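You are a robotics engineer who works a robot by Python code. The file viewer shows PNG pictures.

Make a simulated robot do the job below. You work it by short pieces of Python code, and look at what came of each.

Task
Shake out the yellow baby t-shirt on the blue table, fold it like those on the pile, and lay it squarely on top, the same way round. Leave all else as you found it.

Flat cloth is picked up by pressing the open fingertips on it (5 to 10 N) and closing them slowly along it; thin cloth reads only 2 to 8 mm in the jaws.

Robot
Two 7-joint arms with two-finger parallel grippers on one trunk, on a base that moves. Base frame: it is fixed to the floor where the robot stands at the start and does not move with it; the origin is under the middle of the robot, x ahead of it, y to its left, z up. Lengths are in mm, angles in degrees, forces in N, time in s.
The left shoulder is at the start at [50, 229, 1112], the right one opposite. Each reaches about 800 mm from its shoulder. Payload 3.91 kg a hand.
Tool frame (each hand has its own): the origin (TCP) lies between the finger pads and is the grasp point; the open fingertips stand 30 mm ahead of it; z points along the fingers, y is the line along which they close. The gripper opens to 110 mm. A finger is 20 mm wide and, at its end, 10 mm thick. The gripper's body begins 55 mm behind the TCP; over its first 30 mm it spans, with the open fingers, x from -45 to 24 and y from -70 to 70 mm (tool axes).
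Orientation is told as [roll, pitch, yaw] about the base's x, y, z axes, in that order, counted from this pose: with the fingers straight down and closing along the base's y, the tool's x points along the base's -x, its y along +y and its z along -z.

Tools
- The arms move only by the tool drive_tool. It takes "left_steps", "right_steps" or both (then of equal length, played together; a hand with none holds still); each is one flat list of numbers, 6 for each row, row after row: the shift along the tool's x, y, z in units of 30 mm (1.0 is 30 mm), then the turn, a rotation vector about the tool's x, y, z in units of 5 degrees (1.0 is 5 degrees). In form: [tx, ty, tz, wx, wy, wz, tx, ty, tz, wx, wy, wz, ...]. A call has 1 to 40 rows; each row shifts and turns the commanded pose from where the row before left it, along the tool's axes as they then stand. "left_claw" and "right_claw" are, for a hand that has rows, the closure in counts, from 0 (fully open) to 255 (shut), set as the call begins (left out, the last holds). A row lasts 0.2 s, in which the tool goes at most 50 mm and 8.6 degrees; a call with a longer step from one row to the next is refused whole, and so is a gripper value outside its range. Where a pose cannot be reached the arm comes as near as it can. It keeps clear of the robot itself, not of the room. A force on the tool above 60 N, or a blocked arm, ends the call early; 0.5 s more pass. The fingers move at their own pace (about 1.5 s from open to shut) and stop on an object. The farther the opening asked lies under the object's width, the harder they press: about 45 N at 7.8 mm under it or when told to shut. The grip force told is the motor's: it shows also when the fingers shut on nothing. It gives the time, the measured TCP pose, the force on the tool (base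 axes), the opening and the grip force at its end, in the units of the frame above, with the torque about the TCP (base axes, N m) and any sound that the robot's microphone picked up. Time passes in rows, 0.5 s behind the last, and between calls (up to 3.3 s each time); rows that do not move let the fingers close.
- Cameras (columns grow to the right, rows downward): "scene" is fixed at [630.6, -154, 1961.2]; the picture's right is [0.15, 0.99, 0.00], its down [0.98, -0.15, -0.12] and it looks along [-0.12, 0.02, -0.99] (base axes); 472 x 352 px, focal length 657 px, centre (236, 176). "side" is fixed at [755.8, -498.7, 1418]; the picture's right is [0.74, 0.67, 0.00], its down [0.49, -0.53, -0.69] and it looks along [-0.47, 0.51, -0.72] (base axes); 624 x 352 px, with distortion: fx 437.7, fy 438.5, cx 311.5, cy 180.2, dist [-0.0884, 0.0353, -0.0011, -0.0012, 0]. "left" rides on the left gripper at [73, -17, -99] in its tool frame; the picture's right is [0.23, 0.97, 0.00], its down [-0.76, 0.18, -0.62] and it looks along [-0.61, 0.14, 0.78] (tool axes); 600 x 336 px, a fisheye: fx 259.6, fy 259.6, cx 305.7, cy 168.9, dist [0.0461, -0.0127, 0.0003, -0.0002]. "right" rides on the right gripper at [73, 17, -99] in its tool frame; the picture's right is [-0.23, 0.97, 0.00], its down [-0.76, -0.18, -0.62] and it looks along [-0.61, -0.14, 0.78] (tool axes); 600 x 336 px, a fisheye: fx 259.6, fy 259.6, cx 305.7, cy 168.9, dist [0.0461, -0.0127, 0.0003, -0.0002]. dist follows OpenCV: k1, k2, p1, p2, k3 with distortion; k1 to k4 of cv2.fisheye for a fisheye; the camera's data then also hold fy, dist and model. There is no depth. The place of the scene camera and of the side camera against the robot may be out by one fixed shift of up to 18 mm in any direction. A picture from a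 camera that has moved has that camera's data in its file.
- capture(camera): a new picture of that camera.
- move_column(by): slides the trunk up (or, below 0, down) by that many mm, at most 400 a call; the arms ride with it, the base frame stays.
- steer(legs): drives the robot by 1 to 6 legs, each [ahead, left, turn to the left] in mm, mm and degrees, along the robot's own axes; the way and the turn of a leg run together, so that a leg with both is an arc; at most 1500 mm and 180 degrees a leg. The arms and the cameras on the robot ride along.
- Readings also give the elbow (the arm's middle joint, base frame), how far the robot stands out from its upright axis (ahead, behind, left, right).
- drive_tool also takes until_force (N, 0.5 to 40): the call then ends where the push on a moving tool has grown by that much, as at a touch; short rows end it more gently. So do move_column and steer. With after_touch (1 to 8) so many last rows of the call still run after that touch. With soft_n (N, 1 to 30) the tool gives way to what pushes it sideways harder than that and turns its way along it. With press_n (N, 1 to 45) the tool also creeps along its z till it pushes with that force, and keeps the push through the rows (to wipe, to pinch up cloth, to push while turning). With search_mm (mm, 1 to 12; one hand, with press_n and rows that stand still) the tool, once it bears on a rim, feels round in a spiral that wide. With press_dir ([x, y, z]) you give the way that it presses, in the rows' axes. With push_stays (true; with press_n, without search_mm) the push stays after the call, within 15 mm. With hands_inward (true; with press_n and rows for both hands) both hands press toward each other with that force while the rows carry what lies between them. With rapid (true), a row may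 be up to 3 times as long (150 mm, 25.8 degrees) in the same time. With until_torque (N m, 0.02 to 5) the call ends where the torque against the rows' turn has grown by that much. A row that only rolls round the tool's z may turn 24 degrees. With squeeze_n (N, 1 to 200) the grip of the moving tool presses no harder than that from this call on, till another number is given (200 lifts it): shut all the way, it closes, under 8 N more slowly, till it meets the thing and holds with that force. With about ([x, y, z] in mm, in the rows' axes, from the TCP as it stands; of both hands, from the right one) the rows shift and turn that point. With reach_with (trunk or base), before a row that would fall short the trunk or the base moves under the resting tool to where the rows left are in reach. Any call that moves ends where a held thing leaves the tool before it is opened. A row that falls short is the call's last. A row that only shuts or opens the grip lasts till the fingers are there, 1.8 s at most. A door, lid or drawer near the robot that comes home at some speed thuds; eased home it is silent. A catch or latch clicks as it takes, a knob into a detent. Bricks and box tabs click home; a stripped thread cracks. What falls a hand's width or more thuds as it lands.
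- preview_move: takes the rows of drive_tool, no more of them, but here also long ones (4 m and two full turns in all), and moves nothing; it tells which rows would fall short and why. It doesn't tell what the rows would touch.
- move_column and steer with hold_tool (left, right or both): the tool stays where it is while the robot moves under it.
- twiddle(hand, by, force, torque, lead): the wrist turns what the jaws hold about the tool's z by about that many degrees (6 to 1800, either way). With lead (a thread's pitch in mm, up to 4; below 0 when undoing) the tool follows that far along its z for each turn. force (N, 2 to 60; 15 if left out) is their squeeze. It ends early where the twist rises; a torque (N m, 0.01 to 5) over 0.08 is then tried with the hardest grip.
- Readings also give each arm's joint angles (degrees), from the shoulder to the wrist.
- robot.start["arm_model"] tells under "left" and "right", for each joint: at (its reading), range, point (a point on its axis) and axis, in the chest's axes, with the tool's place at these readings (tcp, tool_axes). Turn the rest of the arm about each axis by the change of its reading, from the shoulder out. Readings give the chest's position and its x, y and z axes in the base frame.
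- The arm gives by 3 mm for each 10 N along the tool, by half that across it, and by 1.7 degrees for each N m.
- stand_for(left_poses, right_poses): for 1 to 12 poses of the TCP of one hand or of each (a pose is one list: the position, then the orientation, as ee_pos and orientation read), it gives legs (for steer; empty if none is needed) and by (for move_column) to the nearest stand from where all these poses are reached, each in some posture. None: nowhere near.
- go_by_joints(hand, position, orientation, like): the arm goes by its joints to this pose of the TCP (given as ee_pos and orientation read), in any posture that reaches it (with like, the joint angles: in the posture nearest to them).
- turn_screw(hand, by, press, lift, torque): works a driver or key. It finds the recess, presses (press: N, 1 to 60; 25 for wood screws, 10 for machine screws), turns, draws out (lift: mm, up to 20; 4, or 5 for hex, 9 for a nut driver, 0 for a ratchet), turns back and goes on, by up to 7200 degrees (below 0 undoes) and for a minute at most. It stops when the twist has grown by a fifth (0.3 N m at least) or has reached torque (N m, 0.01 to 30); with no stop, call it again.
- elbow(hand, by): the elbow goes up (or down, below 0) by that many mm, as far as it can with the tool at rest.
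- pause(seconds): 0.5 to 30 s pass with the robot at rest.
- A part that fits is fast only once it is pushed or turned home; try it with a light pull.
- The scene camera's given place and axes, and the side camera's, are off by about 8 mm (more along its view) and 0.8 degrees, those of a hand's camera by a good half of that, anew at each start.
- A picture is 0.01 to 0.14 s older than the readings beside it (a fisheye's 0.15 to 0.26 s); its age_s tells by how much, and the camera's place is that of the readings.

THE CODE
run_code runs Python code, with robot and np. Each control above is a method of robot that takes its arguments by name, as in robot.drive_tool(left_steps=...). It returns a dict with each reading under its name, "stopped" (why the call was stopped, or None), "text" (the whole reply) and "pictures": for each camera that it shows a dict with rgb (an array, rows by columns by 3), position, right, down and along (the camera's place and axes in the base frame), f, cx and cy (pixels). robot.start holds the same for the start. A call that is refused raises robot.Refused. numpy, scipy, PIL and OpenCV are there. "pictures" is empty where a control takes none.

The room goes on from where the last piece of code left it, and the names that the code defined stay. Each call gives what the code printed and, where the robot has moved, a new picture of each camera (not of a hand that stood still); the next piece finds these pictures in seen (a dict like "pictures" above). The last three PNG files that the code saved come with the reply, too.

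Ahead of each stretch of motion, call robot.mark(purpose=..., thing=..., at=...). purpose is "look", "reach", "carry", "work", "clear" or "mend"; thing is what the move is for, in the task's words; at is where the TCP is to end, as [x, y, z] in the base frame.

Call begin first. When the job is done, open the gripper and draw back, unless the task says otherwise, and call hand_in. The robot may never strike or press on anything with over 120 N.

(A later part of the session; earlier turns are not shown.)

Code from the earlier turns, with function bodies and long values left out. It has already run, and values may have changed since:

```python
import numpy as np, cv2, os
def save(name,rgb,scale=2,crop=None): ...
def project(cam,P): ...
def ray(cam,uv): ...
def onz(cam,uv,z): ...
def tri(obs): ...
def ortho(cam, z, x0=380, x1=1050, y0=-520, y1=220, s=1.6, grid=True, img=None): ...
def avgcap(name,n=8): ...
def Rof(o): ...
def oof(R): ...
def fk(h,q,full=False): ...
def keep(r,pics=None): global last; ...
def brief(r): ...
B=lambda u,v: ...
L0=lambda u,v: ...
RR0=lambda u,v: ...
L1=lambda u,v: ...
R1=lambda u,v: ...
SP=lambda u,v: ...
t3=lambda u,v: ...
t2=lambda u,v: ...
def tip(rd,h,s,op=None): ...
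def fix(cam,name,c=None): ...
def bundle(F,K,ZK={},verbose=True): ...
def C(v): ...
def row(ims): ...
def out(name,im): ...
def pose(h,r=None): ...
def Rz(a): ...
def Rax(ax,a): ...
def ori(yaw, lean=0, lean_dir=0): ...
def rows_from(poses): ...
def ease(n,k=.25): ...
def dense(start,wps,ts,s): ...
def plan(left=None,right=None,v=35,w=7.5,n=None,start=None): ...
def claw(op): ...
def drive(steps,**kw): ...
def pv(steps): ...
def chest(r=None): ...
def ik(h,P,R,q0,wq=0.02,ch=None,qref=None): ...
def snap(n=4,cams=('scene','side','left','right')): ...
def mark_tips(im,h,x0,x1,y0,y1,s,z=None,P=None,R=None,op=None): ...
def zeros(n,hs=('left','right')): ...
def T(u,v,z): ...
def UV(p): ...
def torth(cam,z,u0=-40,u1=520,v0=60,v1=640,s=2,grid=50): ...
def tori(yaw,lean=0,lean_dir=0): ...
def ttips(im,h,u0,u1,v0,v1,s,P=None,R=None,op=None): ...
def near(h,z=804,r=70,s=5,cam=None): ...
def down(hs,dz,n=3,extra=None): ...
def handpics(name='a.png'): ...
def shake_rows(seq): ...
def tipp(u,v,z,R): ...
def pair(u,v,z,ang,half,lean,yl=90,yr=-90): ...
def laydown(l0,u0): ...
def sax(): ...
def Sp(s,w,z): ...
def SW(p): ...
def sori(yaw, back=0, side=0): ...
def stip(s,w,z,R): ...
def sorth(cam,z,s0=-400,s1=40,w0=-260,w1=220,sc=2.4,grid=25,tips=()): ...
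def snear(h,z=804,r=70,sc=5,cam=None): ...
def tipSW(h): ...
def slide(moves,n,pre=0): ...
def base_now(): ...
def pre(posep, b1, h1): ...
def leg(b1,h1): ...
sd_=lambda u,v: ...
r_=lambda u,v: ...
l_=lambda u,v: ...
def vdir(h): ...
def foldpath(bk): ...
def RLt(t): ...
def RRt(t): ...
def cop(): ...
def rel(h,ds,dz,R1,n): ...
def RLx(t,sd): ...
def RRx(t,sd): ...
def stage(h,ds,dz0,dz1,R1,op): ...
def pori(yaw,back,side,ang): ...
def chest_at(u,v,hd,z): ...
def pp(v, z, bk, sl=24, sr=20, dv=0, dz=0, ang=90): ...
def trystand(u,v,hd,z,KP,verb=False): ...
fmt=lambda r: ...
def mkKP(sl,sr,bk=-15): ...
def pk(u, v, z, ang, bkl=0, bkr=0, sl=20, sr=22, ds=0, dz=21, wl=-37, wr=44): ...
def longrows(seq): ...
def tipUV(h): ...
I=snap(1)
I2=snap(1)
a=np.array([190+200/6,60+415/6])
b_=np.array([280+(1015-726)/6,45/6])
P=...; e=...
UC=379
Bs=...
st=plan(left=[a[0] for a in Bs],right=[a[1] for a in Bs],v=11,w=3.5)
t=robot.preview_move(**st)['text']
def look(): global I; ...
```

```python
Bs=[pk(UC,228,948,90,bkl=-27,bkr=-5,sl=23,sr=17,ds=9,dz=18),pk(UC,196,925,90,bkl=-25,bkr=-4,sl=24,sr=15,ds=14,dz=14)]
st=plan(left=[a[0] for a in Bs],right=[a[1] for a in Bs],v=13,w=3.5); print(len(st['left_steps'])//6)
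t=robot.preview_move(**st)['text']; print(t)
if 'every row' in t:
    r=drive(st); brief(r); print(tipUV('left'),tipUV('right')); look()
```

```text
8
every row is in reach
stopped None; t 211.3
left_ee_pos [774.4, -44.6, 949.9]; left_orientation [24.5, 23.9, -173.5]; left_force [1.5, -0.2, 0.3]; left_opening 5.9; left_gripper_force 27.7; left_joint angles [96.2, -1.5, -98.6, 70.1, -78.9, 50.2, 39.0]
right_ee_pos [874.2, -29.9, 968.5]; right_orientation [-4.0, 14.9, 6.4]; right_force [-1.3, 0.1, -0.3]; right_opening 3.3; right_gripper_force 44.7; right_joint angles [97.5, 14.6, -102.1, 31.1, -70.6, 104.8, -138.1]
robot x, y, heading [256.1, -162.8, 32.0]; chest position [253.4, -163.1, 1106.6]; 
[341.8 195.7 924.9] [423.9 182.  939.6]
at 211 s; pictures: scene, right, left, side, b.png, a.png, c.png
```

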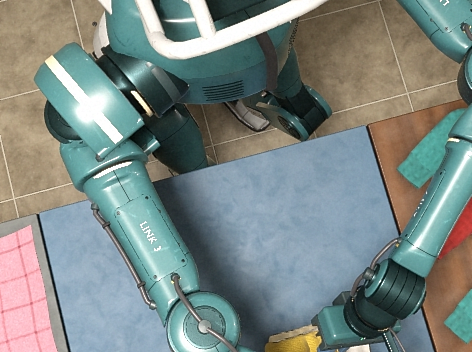

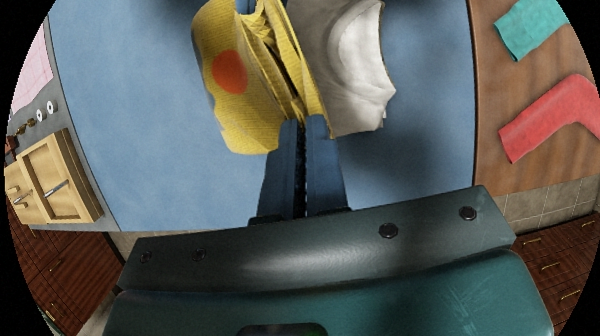

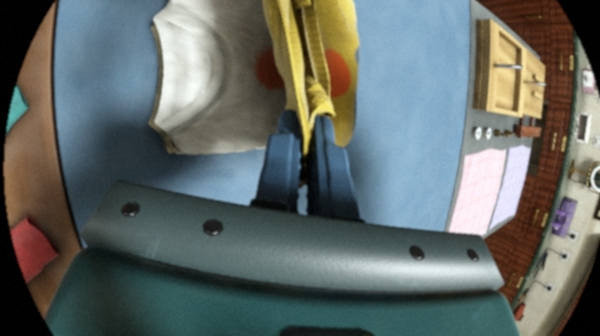

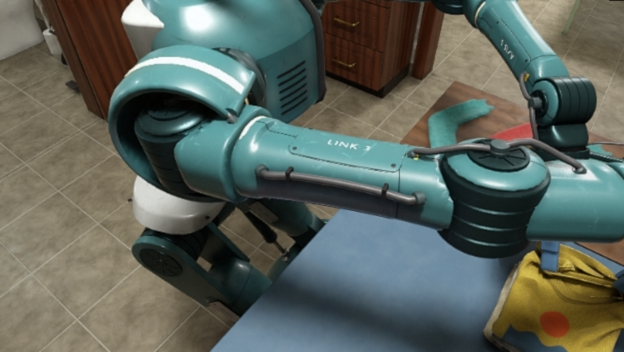

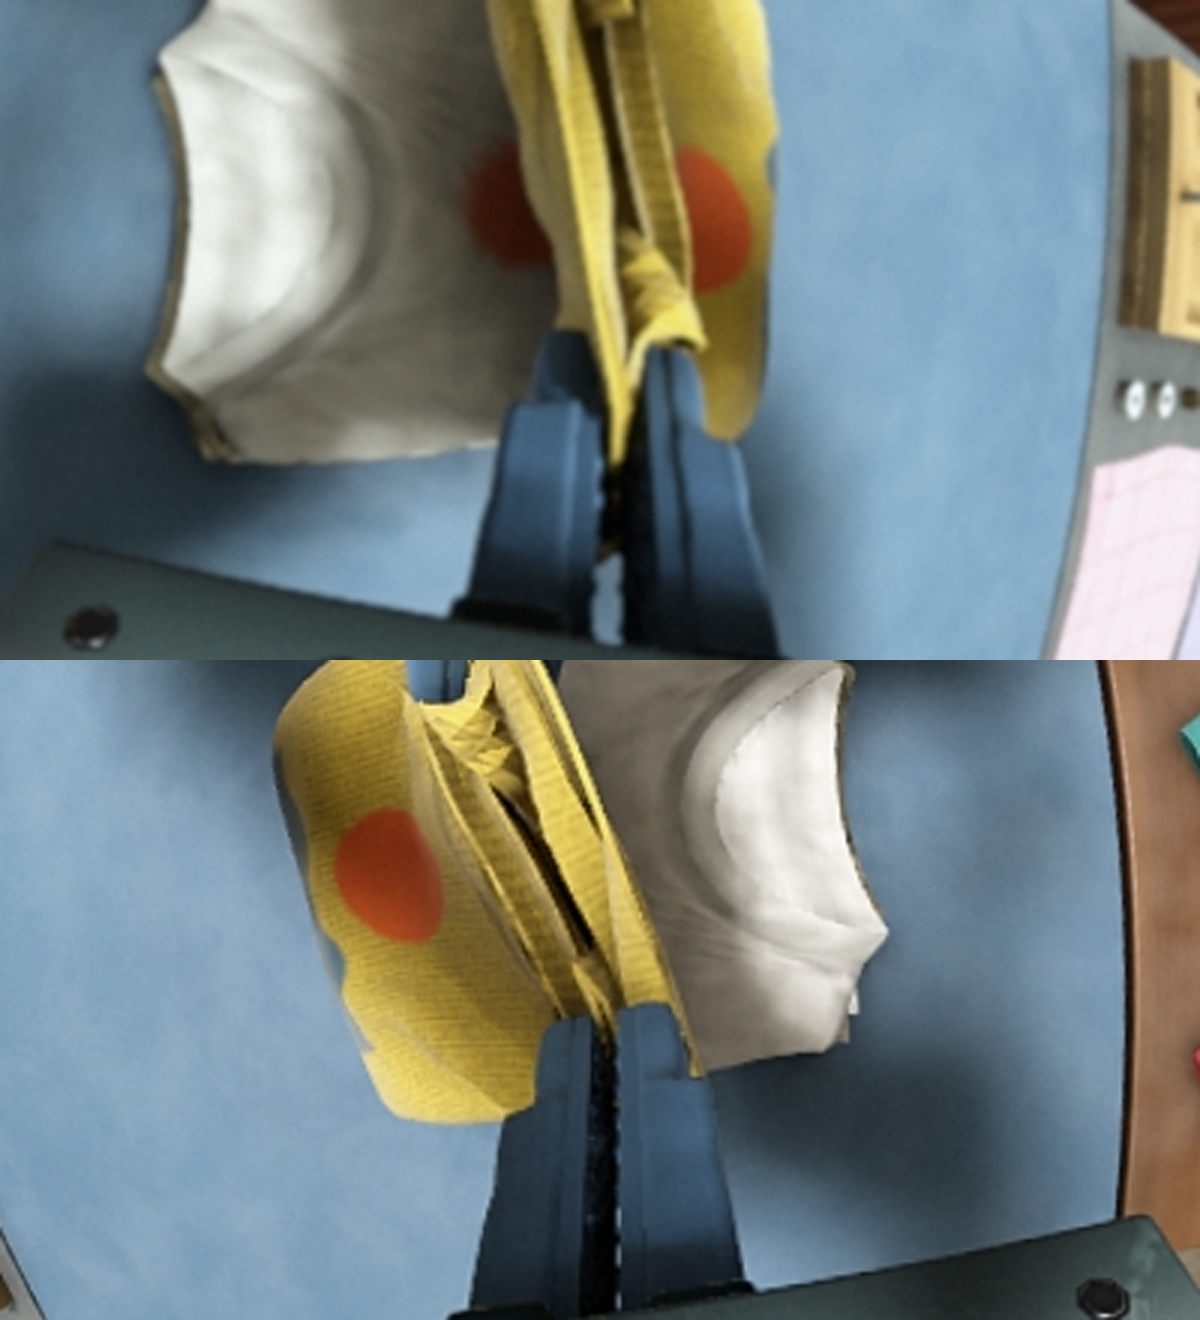

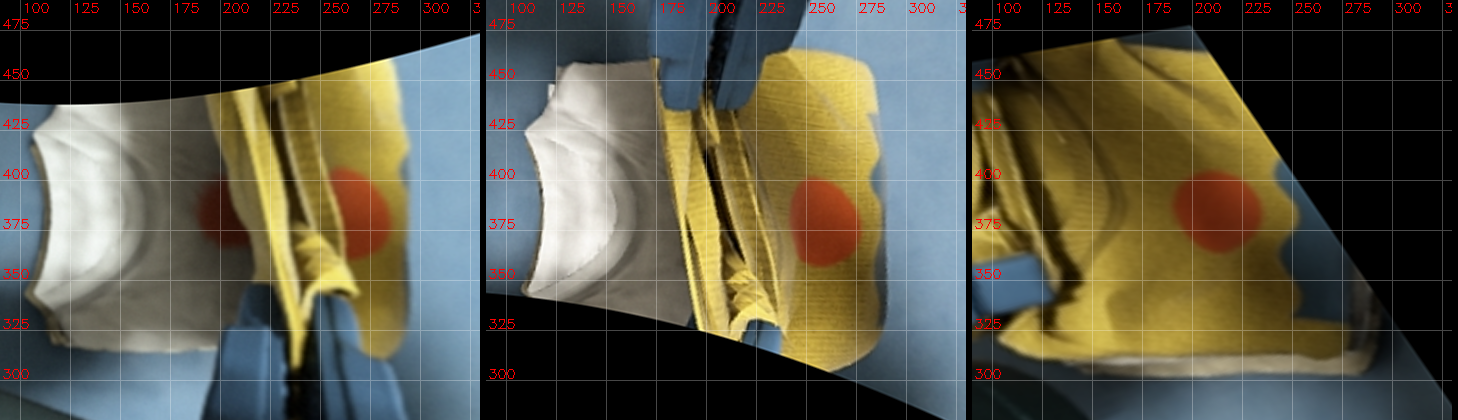

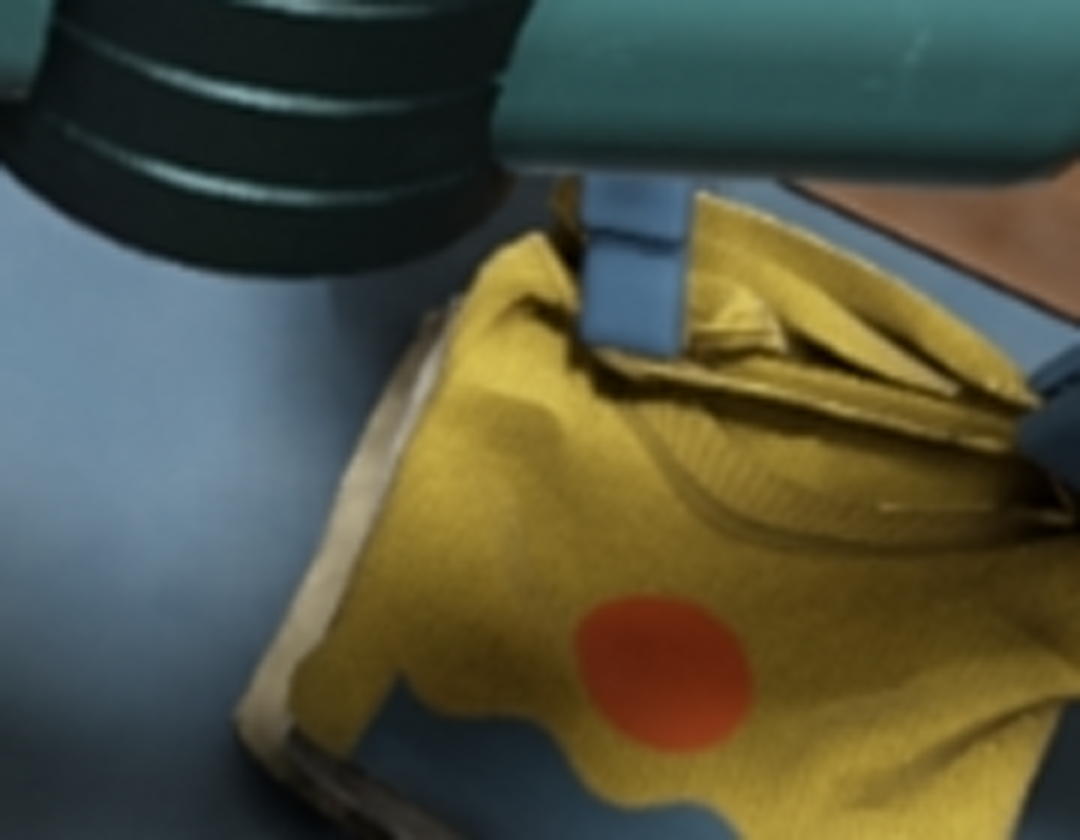

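```python
Bs=[pk(UC,173,895,90,bkl=-26,bkr=-8,sl=24,sr=14,ds=18,dz=8,wr=43),pk(UC,160,862,90,bkl=-27,bkr=-10,sl=24,sr=13,ds=21,dz=1,wr=43)]
st=plan(left=[a[0] for a in Bs],right=[a[1] for a in Bs],v=14,w=3.5); print(len(st['left_steps'])//6)
t=robot.preview_move(**st)['text']; print(t)
def look(z=850):
    global I
    I=snap(3)
    out('b.png',np.vstack([cv2.resize(I[h]['rgb'][:220,100:500],None,fx=3,fy=3,interpolation=cv2.INTER_CUBIC) for h in('left','right')]))
    out('a.png',row([torth(I[h],z,280,490,80,320,2.0,25) for h in('left','right','side')]))
    out('c.png',cv2.resize(I['side']['rgb'][212:352,444:624],None,fx=6,fy=6,interpolation=cv2.INTER_CUBIC))
if 'every row' in t:
    r=drive(st); brief(r); print(tipUV('left'),tipUV('right')); look()
```

```text
8
right hand would fall short: row 5, 6, 7 (row 5: the arm is stretched; short by 6.0 mm and 0.0 degrees; no clear posture reaches the last pose from here; it does with the base 71.0 mm ahead and 71.0 to the left; it does with the tool turned by [24.0, -18.0, -1.0] degrees about the base axes; with reach_with the robot looks for a place from which the rows are in reach)
at 211 s; pictures: scene, side
```

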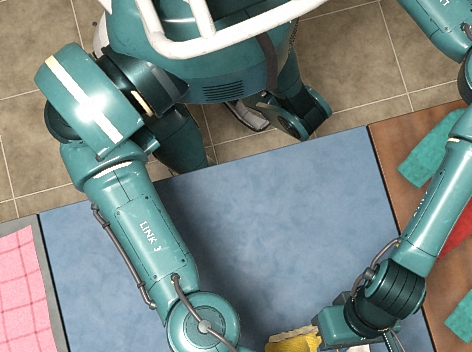

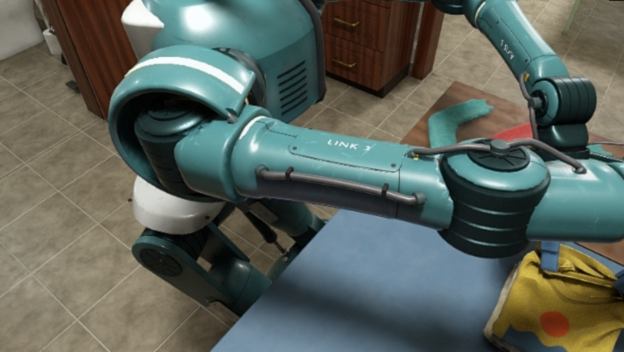

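```python
Bs=[pk(UC,173,895,90,bkl=-26,bkr=-3,sl=24,sr=13,ds=18,dz=8,wr=43),pk(UC,160,862,90,bkl=-27,bkr=-3,sl=24,sr=11,ds=21,dz=1,wr=43)]
st=plan(left=[a[0] for a in Bs],right=[a[1] for a in Bs],v=14,w=3.5); print(len(st['left_steps'])//6)
t=robot.preview_move(**st)['text']; print(t)
if 'every row' in t:
    r=drive(st); brief(r); print(tipUV('left'),tipUV('right')); look()
```

```text
8
every row is in reach
stopped None; t 213.4
left_ee_pos [771.6, -8.2, 886.8]; left_orientation [26.8, 24.0, -173.6]; left_force [0.9, 0.7, 1.5]; left_opening 5.9; left_gripper_force 27.9; left_joint angles [88.2, 3.3, -100.0, 69.7, -79.8, 45.3, 31.0]
right_ee_pos [864.9, 12.3, 892.9]; right_orientation [-2.9, 10.8, 6.6]; right_force [-1.3, -0.5, 1.0]; right_opening 3.3; right_gripper_force 45.0; right_joint angles [90.5, 9.5, -102.6, 29.1, -73.3, 94.2, -135.9]
robot x, y, heading [256.1, -162.8, 32.0]; chest position [253.2, -163.1, 1106.7]; 
[343.  160.3 862.3] [421.5 138.5 863.5]
at 217 s; pictures: scene, right, left, side, b.png, a.png, c.png
```

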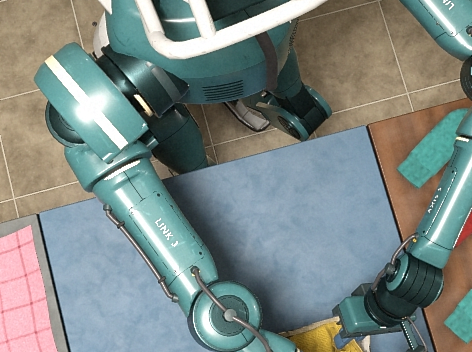

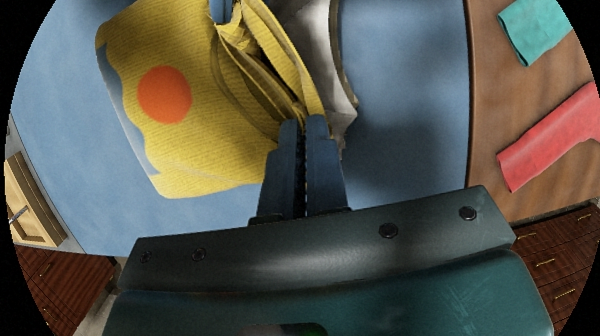

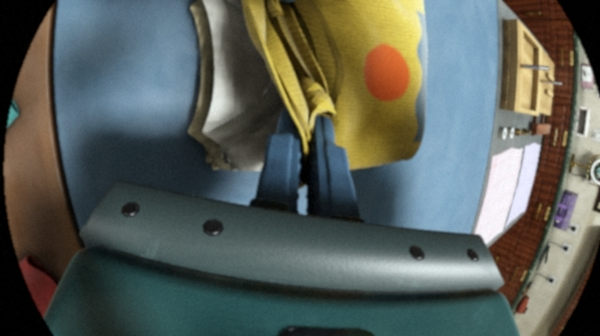

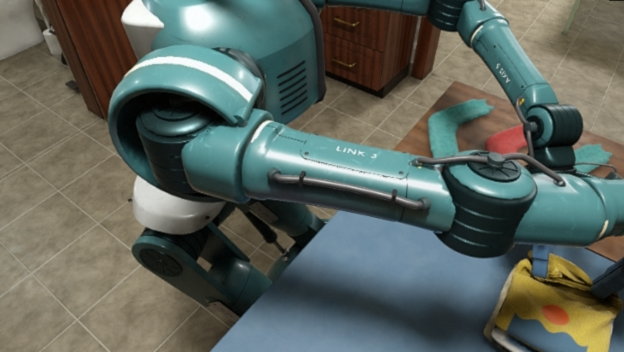

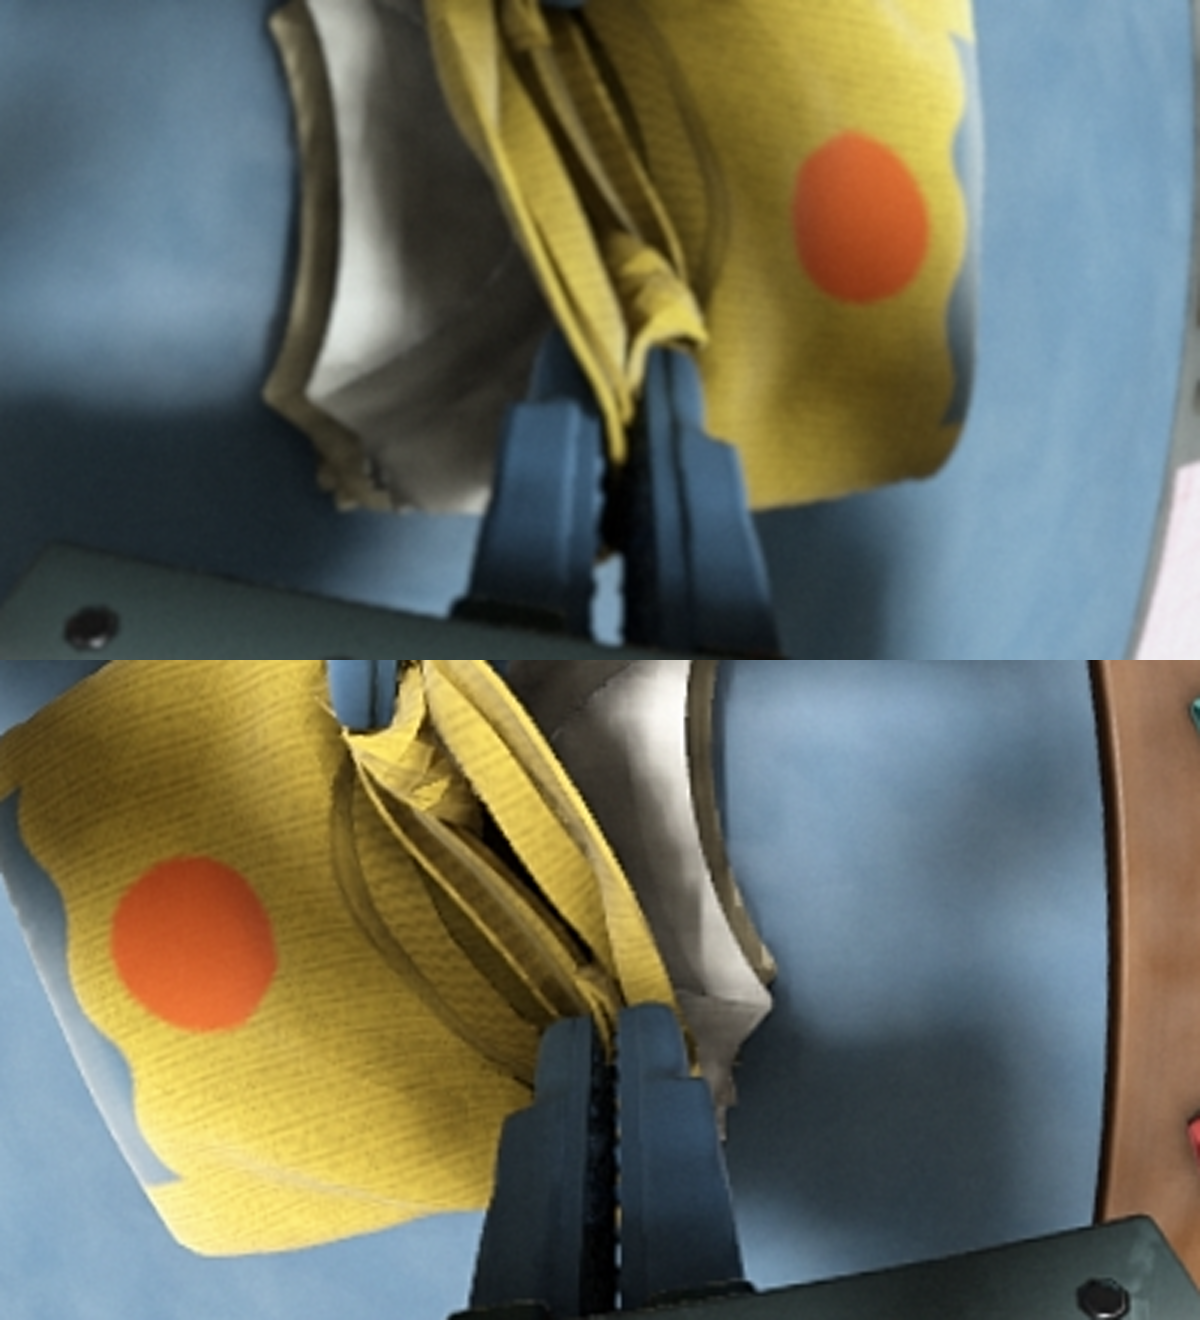

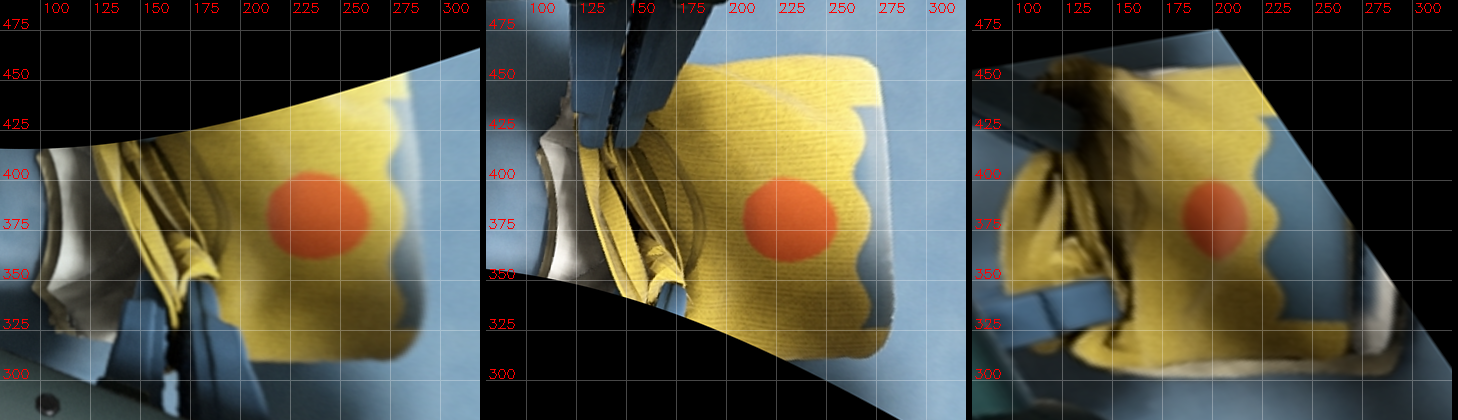

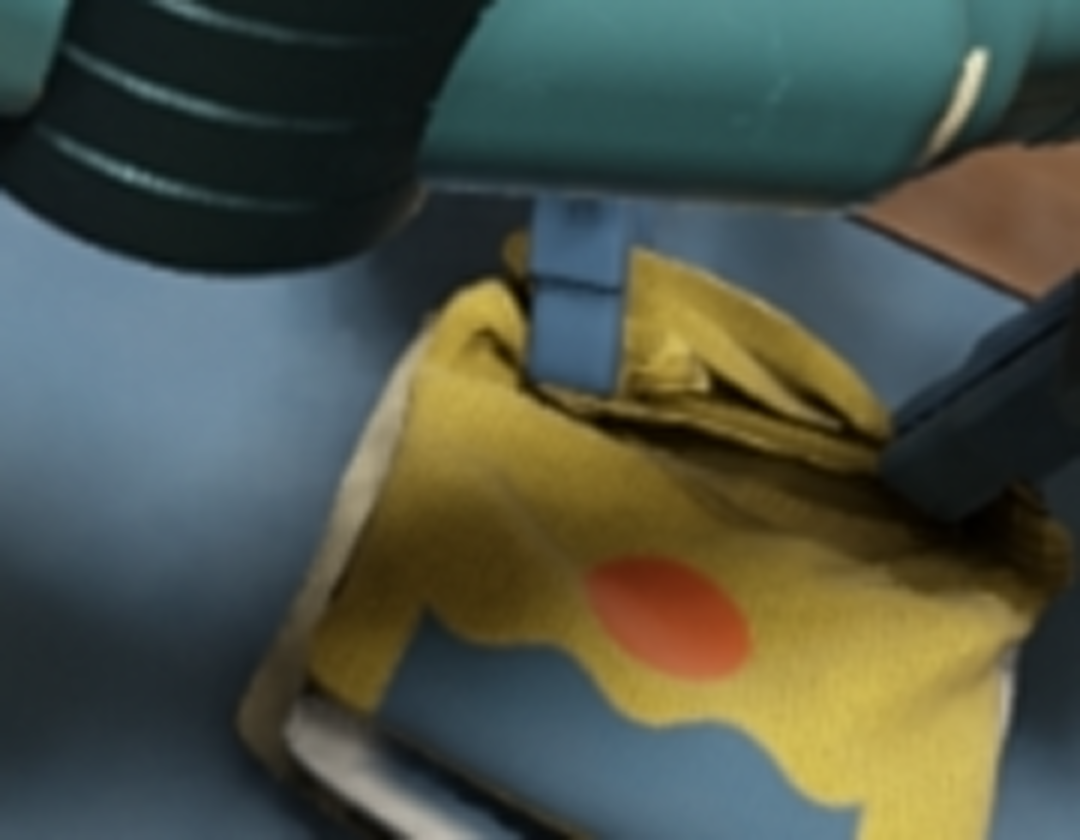

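```python
def sun(cam,box=None):
    im=cam['rgb'].astype(float); m=(im[...,0]>110)&(im[...,0]>1.75*im[...,1])&(im[...,1]>1.15*im[...,2])
    if box: mm=np.zeros_like(m); mm[box[0]:box[1],box[2]:box[3]]=1; m&=mm
    n,lab,stt,c=cv2.connectedComponentsWithStats(m.astype(np.uint8)); k=1+np.argmax(stt[1:,4]); return c[k]+.5,stt[k,4]
o=[(I['left'],sun(I['left'],(0,150,330,450))[0]),(I['right'],sun(I['right'],(30,170,110,220))[0]),(I['side'],sun(I['side'],(280,352,510,600))[0])]
P,e=tri(o); print('sun',UV(P),e)
S=lambda x,y:np.array([444+x/6,212+y/6]); Lc=lambda x,y:np.array([100+x/3,y/3]); Rc=lambda x,y:np.array([100+x/3,(y-660)/3])
for nm,ob in (('sea near top',[(I['side'],S(425,603)),(I['left'],Lc(945,425)),(I['right'],Rc(20,790))]),('sea far top',[(I['side'],S(862,805)),(I['left'],Lc(950,37)),(I['right'],Rc(180,1183))]),
              ('neck low',[(I['side'],S(745,515)),(I['left'],Lc(712,130)),(I['right'],Rc(378,925))])):
    P,e=tri(ob); print(nm,UV(P),e)
for px in((378,712),(312,678),(590,830),(288,742)):
    print(px,[UV(onz(I['side'],S(*px),z)) for z in(828,838,848)])
out('a.png',cv2.resize(np.clip((I['side']['rgb'][272:352,474:624]/255.)**.6*255,0,255).astype(np.uint8),None,fx=9,fy=9,interpolation=cv2.INTER_CUBIC))
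out('b.png',cv2.resize(I['scene']['rgb'][292:352,250:390],None,fx=9,fy=9,interpolation=cv2.INTER_CUBIC))
out('c.png',cv2.resize(np.clip((C('sd')['rgb'][272:352,474:624]/255.)**1.3*255,0,255).astype(np.uint8),None,fx=9,fy=9,interpolation=cv2.INTER_CUBIC))
```

```text
sun [378.6 216.2 868.5] [array([-0.3,  0.7]), array([-0.1,  0.3]), array([0.3, 0.1])]
sea near top [330.6 248.3 871.3] [array([2.2, 1.6]), array([-1.9,  1.7]), array([-2.2, -2.4])]
sea far top [426.1 240.6 874.2] [array([1.6, 0.4]), array([-0.2,  0.8]), array([-0.5, -1.7])]
neck low [388.3 176.2 867.3] [array([2.4, 0.7]), array([-1.2,  9.5]), array([0.9, 4.1])]
(378, 712) [array([332.3, 251.8, 828. ]), array([331.1, 258.3, 838. ]), array([330. , 264.9, 848. ])]
(312, 678) [array([315.7, 252.6, 828. ]), array([314.8, 259.1, 838. ]), array([313.9, 265.6, 848. ])]
(590, 830) [array([384.6, 251.5, 828. ]), array([382.6, 258.1, 838. ]), array([380.5, 264.6, 848. ])]
(288, 742) [array([316.8, 271.8, 828. ]), array([315.9, 278. , 838. ]), array([315. , 284.2, 848. ])]
at 217 s; pictures: a.png, b.png, c.png
```

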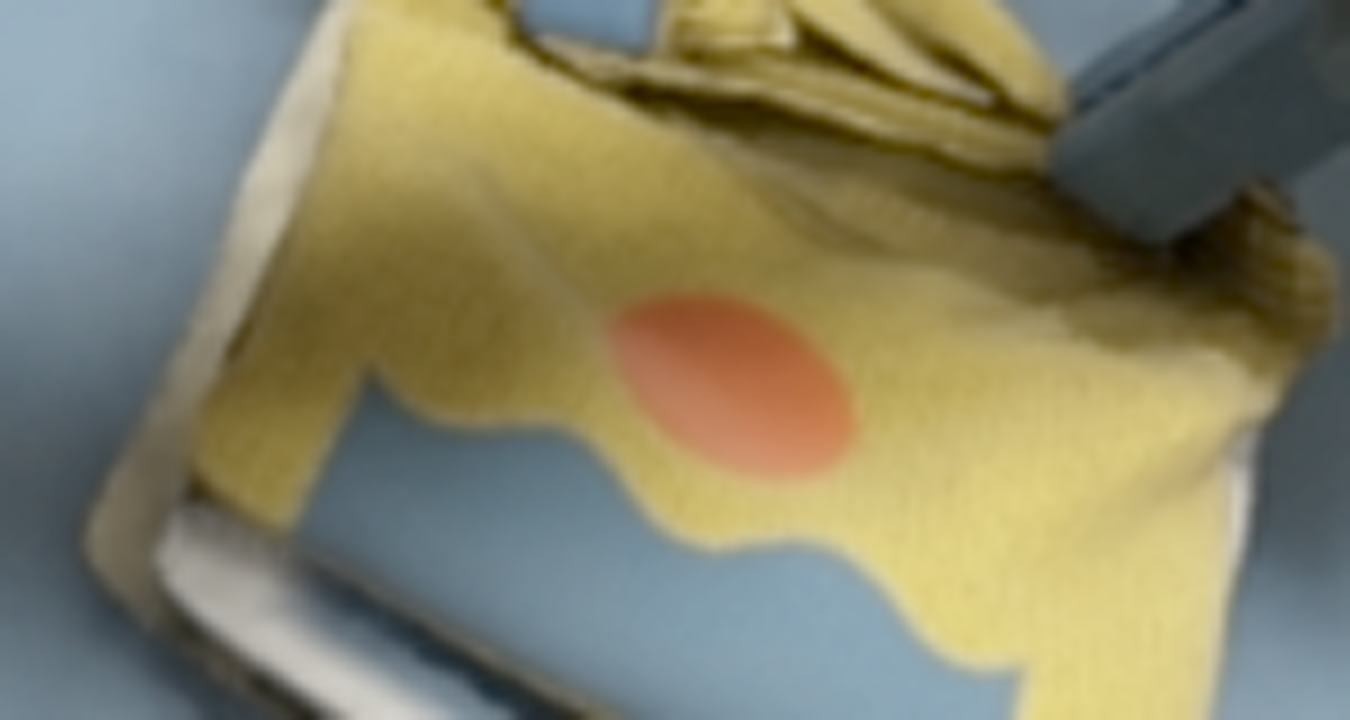

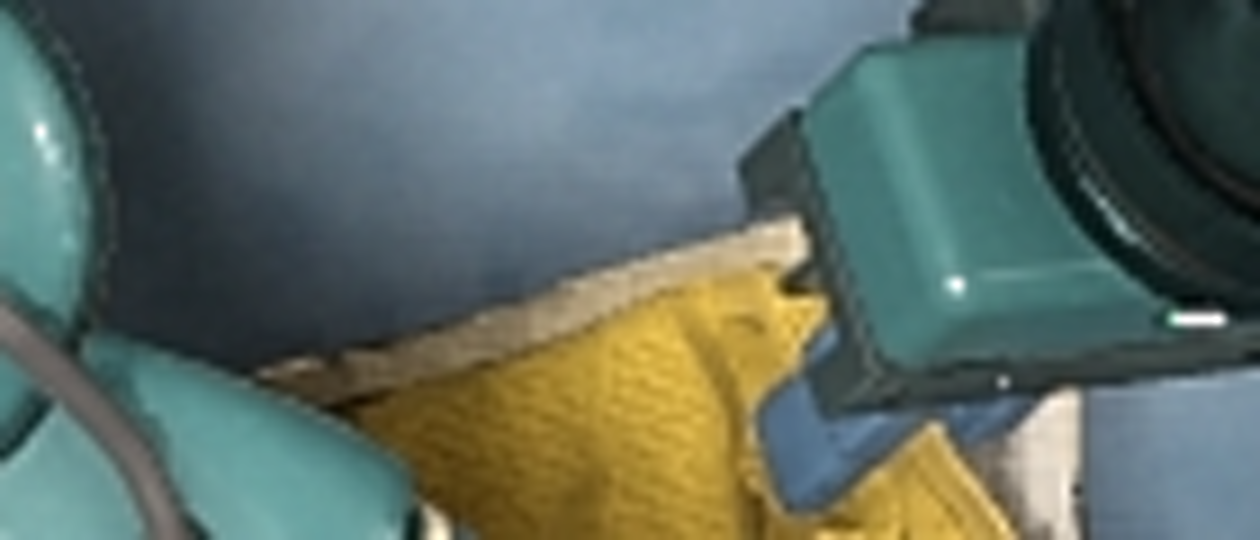

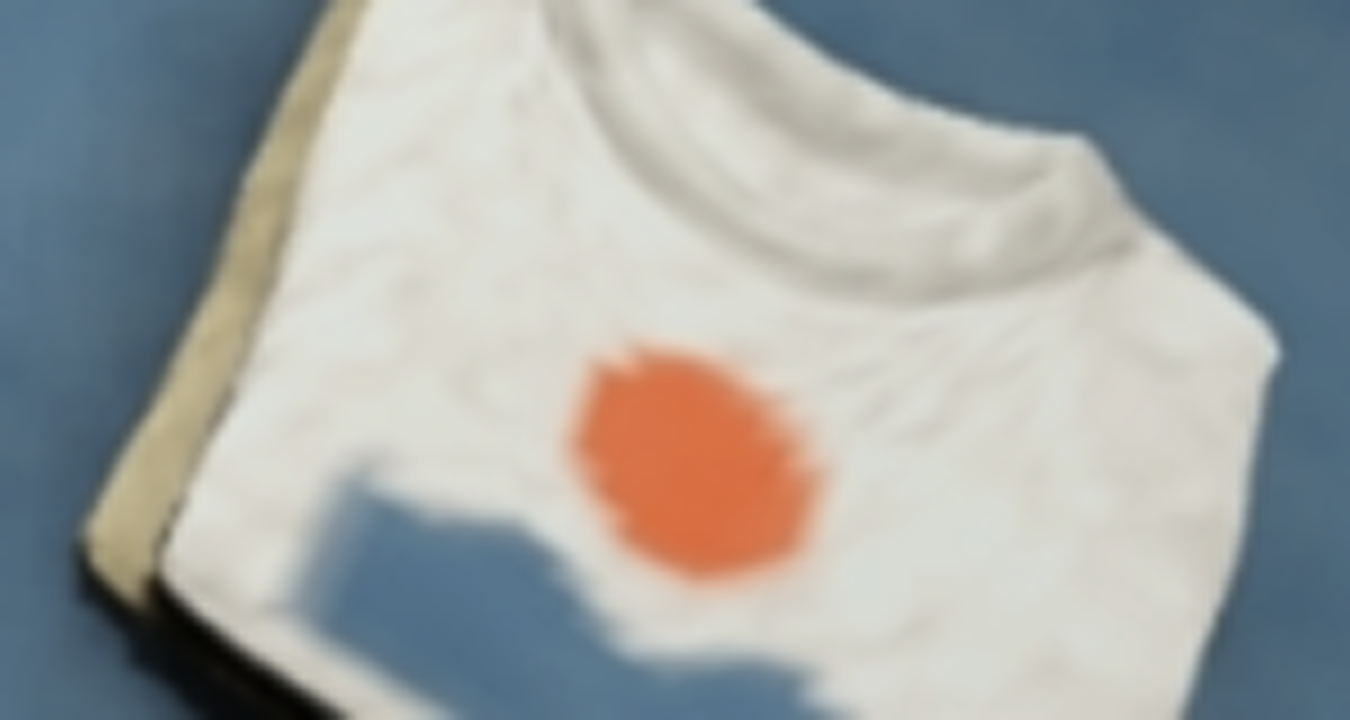

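```python
Bs=[pk(UC,149,861,90,bkl=-19,bkr=1,sl=25,sr=11,ds=21,dz=0,wr=43),pk(UC,136,858,90,bkl=-10,bkr=5,sl=27,sr=12,ds=19,dz=1,wl=-38,wr=44)]
st=plan(left=[a[0] for a in Bs],right=[a[1] for a in Bs],v=8,w=4); print(len(st['left_steps'])//6)
t=robot.preview_move(**st)['text']; print(t)
if 'every row' in t:
    robot.mark(purpose='work',thing='smooth the collar end of the yellow baby t-shirt on the pile',at=[float(x) for x in pk(UC,105,855,90,sl=27)[0][0]])
    r=drive(st,left_claw=claw(18),right_claw=claw(15)); brief(r); print(tipUV('left'),tipUV('right')); look()
```

```text
6
every row is in reach
stopped None; t 222.4
left_ee_pos [764.9, 7.2, 884.1]; left_orientation [10.4, 27.1, -173.3]; left_force [-0.2, -0.3, 0.4]; left_opening 18.1; left_gripper_force 0.1; left_joint angles [98.0, -0.5, -111.5, 76.0, -93.2, 46.1, 53.8]
right_ee_pos [865.5, 28.6, 887.9]; right_orientation [5.0, 12.3, 6.4]; right_force [0.4, -0.3, 0.3]; right_opening 15.2; right_gripper_force 0.1; right_joint angles [88.9, 10.2, -99.0, 27.8, -70.4, 90.4, -137.1]
robot x, y, heading [256.1, -162.8, 32.0]; chest position [253.4, -163.1, 1106.1]; 
[340.7 136.  857.8] [423.2 118.2 858.7]
at 223 s; pictures: scene, right, left, side, b.png, a.png, c.png
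```

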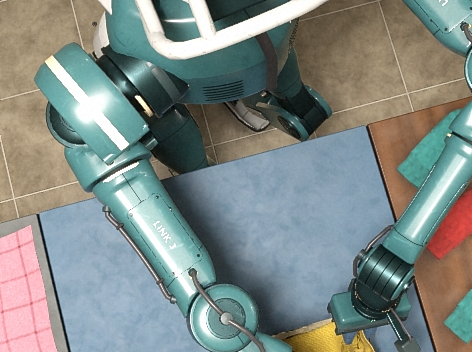

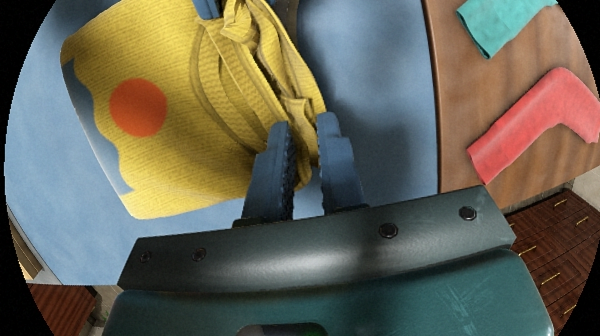

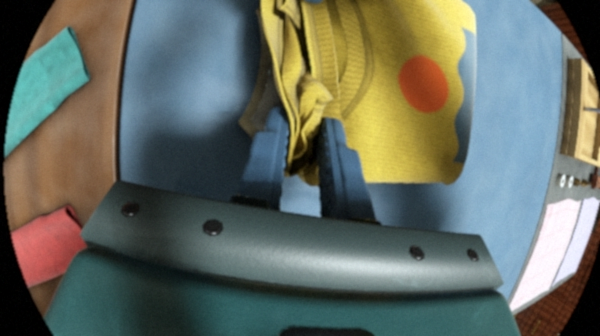

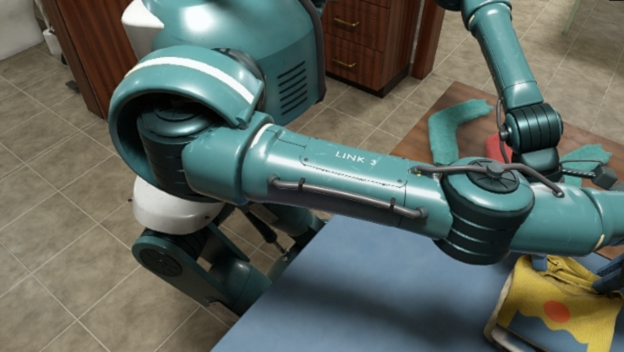

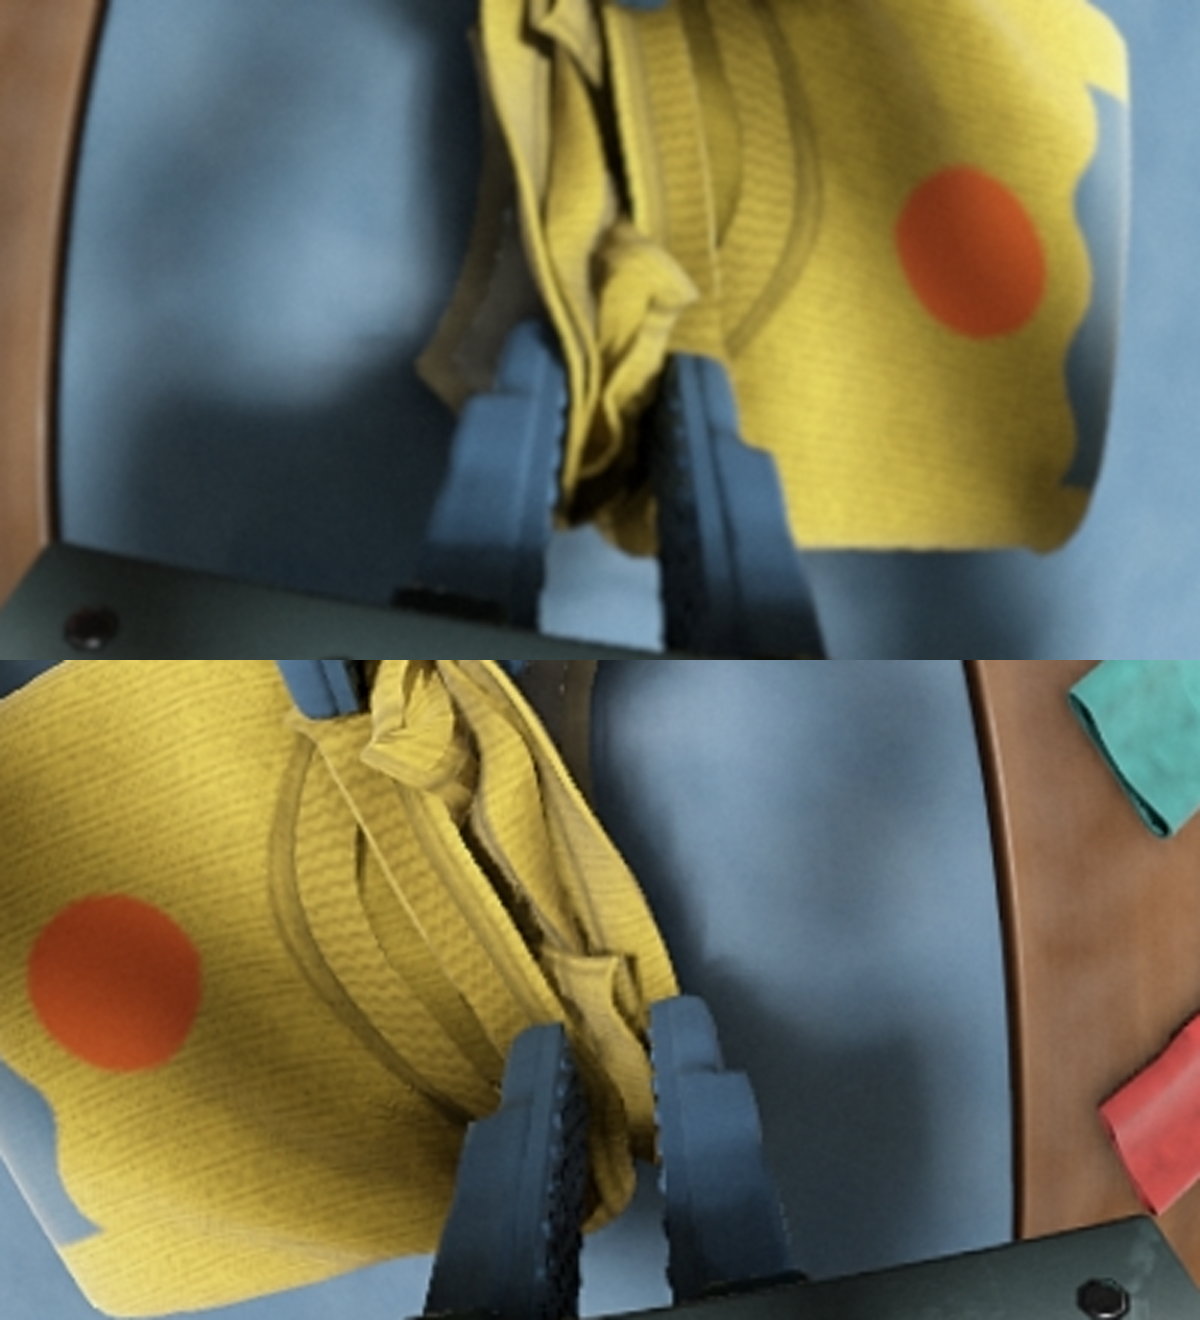

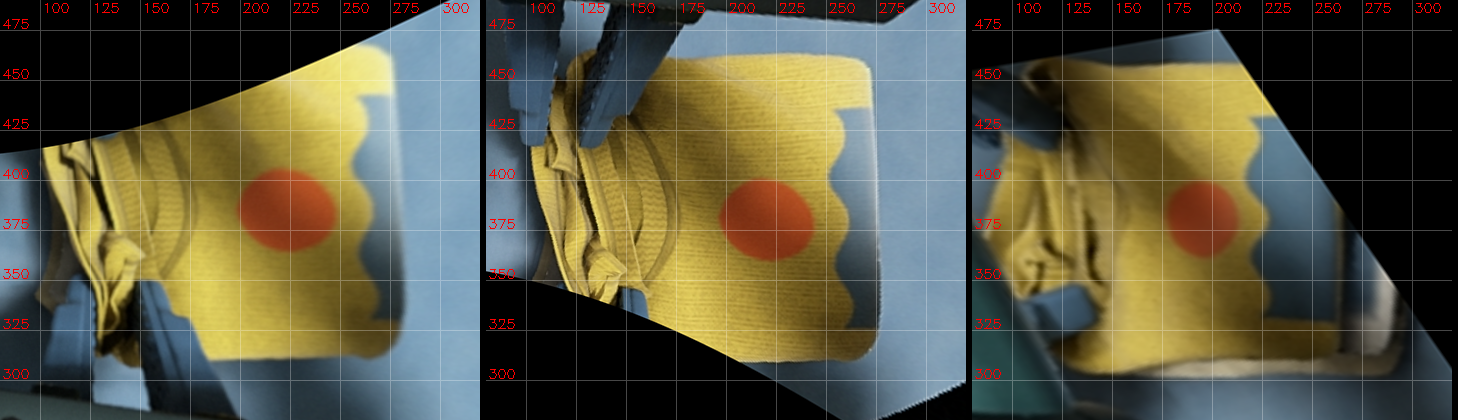

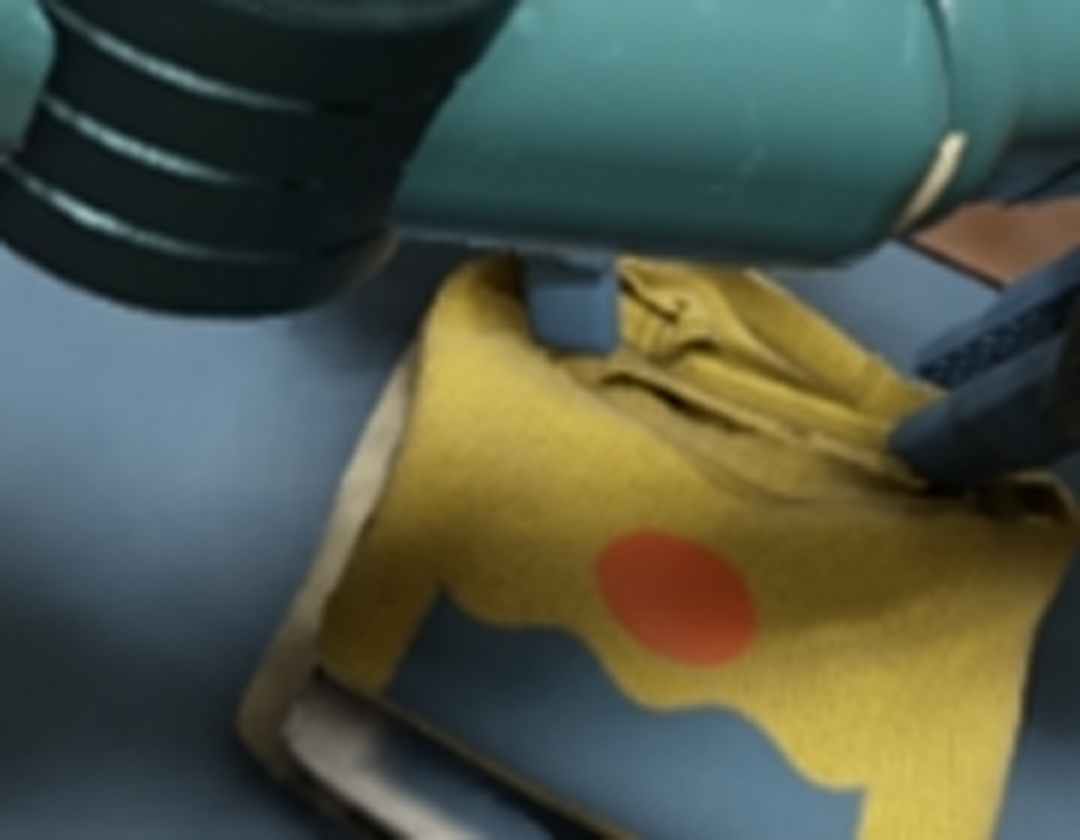

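```python
o=[(I['left'],sun(I['left'],(0,150,330,480))[0]),(I['right'],sun(I['right'],(30,170,90,220))[0]),(I['side'],sun(I['side'],(280,352,510,600))[0])]
P,e=tri(o); print('sun',UV(P),e)
def zoom(c,x0,x1,y0,y1,k,g=1.):
    im=cv2.resize(np.clip((I[c]['rgb'][y0:y1,x0:x1]/255.)**g*255,0,255).astype(np.uint8),None,fx=k,fy=k,interpolation=cv2.INTER_CUBIC)
    im=np.ascontiguousarray(im)
    for x in range((x0//20+1)*20,x1,20): cv2.putText(im,str(x),(int((x-x0)*k)-12,12),0,.4,(255,0,0),1); cv2.line(im,(int((x-x0)*k),14),(int((x-x0)*k),24),(255,0,0),1)
    for y in range((y0//20+1)*20,y1,20): cv2.putText(im,str(y),(14,int((y-y0)*k)+4),0,.4,(255,0,0),1); cv2.line(im,(0,int((y-y0)*k)),(10,int((y-y0)*k)),(255,0,0),1)
    return im
out('a.png',zoom('left',230,390,0,200,6,.8)); out('b.png',zoom('right',180,350,0,200,6,.8)); out('c.png',zoom('side',500,624,240,320,10,.8))
```

```text
sun [379.  208.1 865.8] [array([-0.9,  2.3]), array([-0.6, -0.8]), array([1.6, 0.7])]
at 223 s; pictures: a.png, b.png, c.png
```

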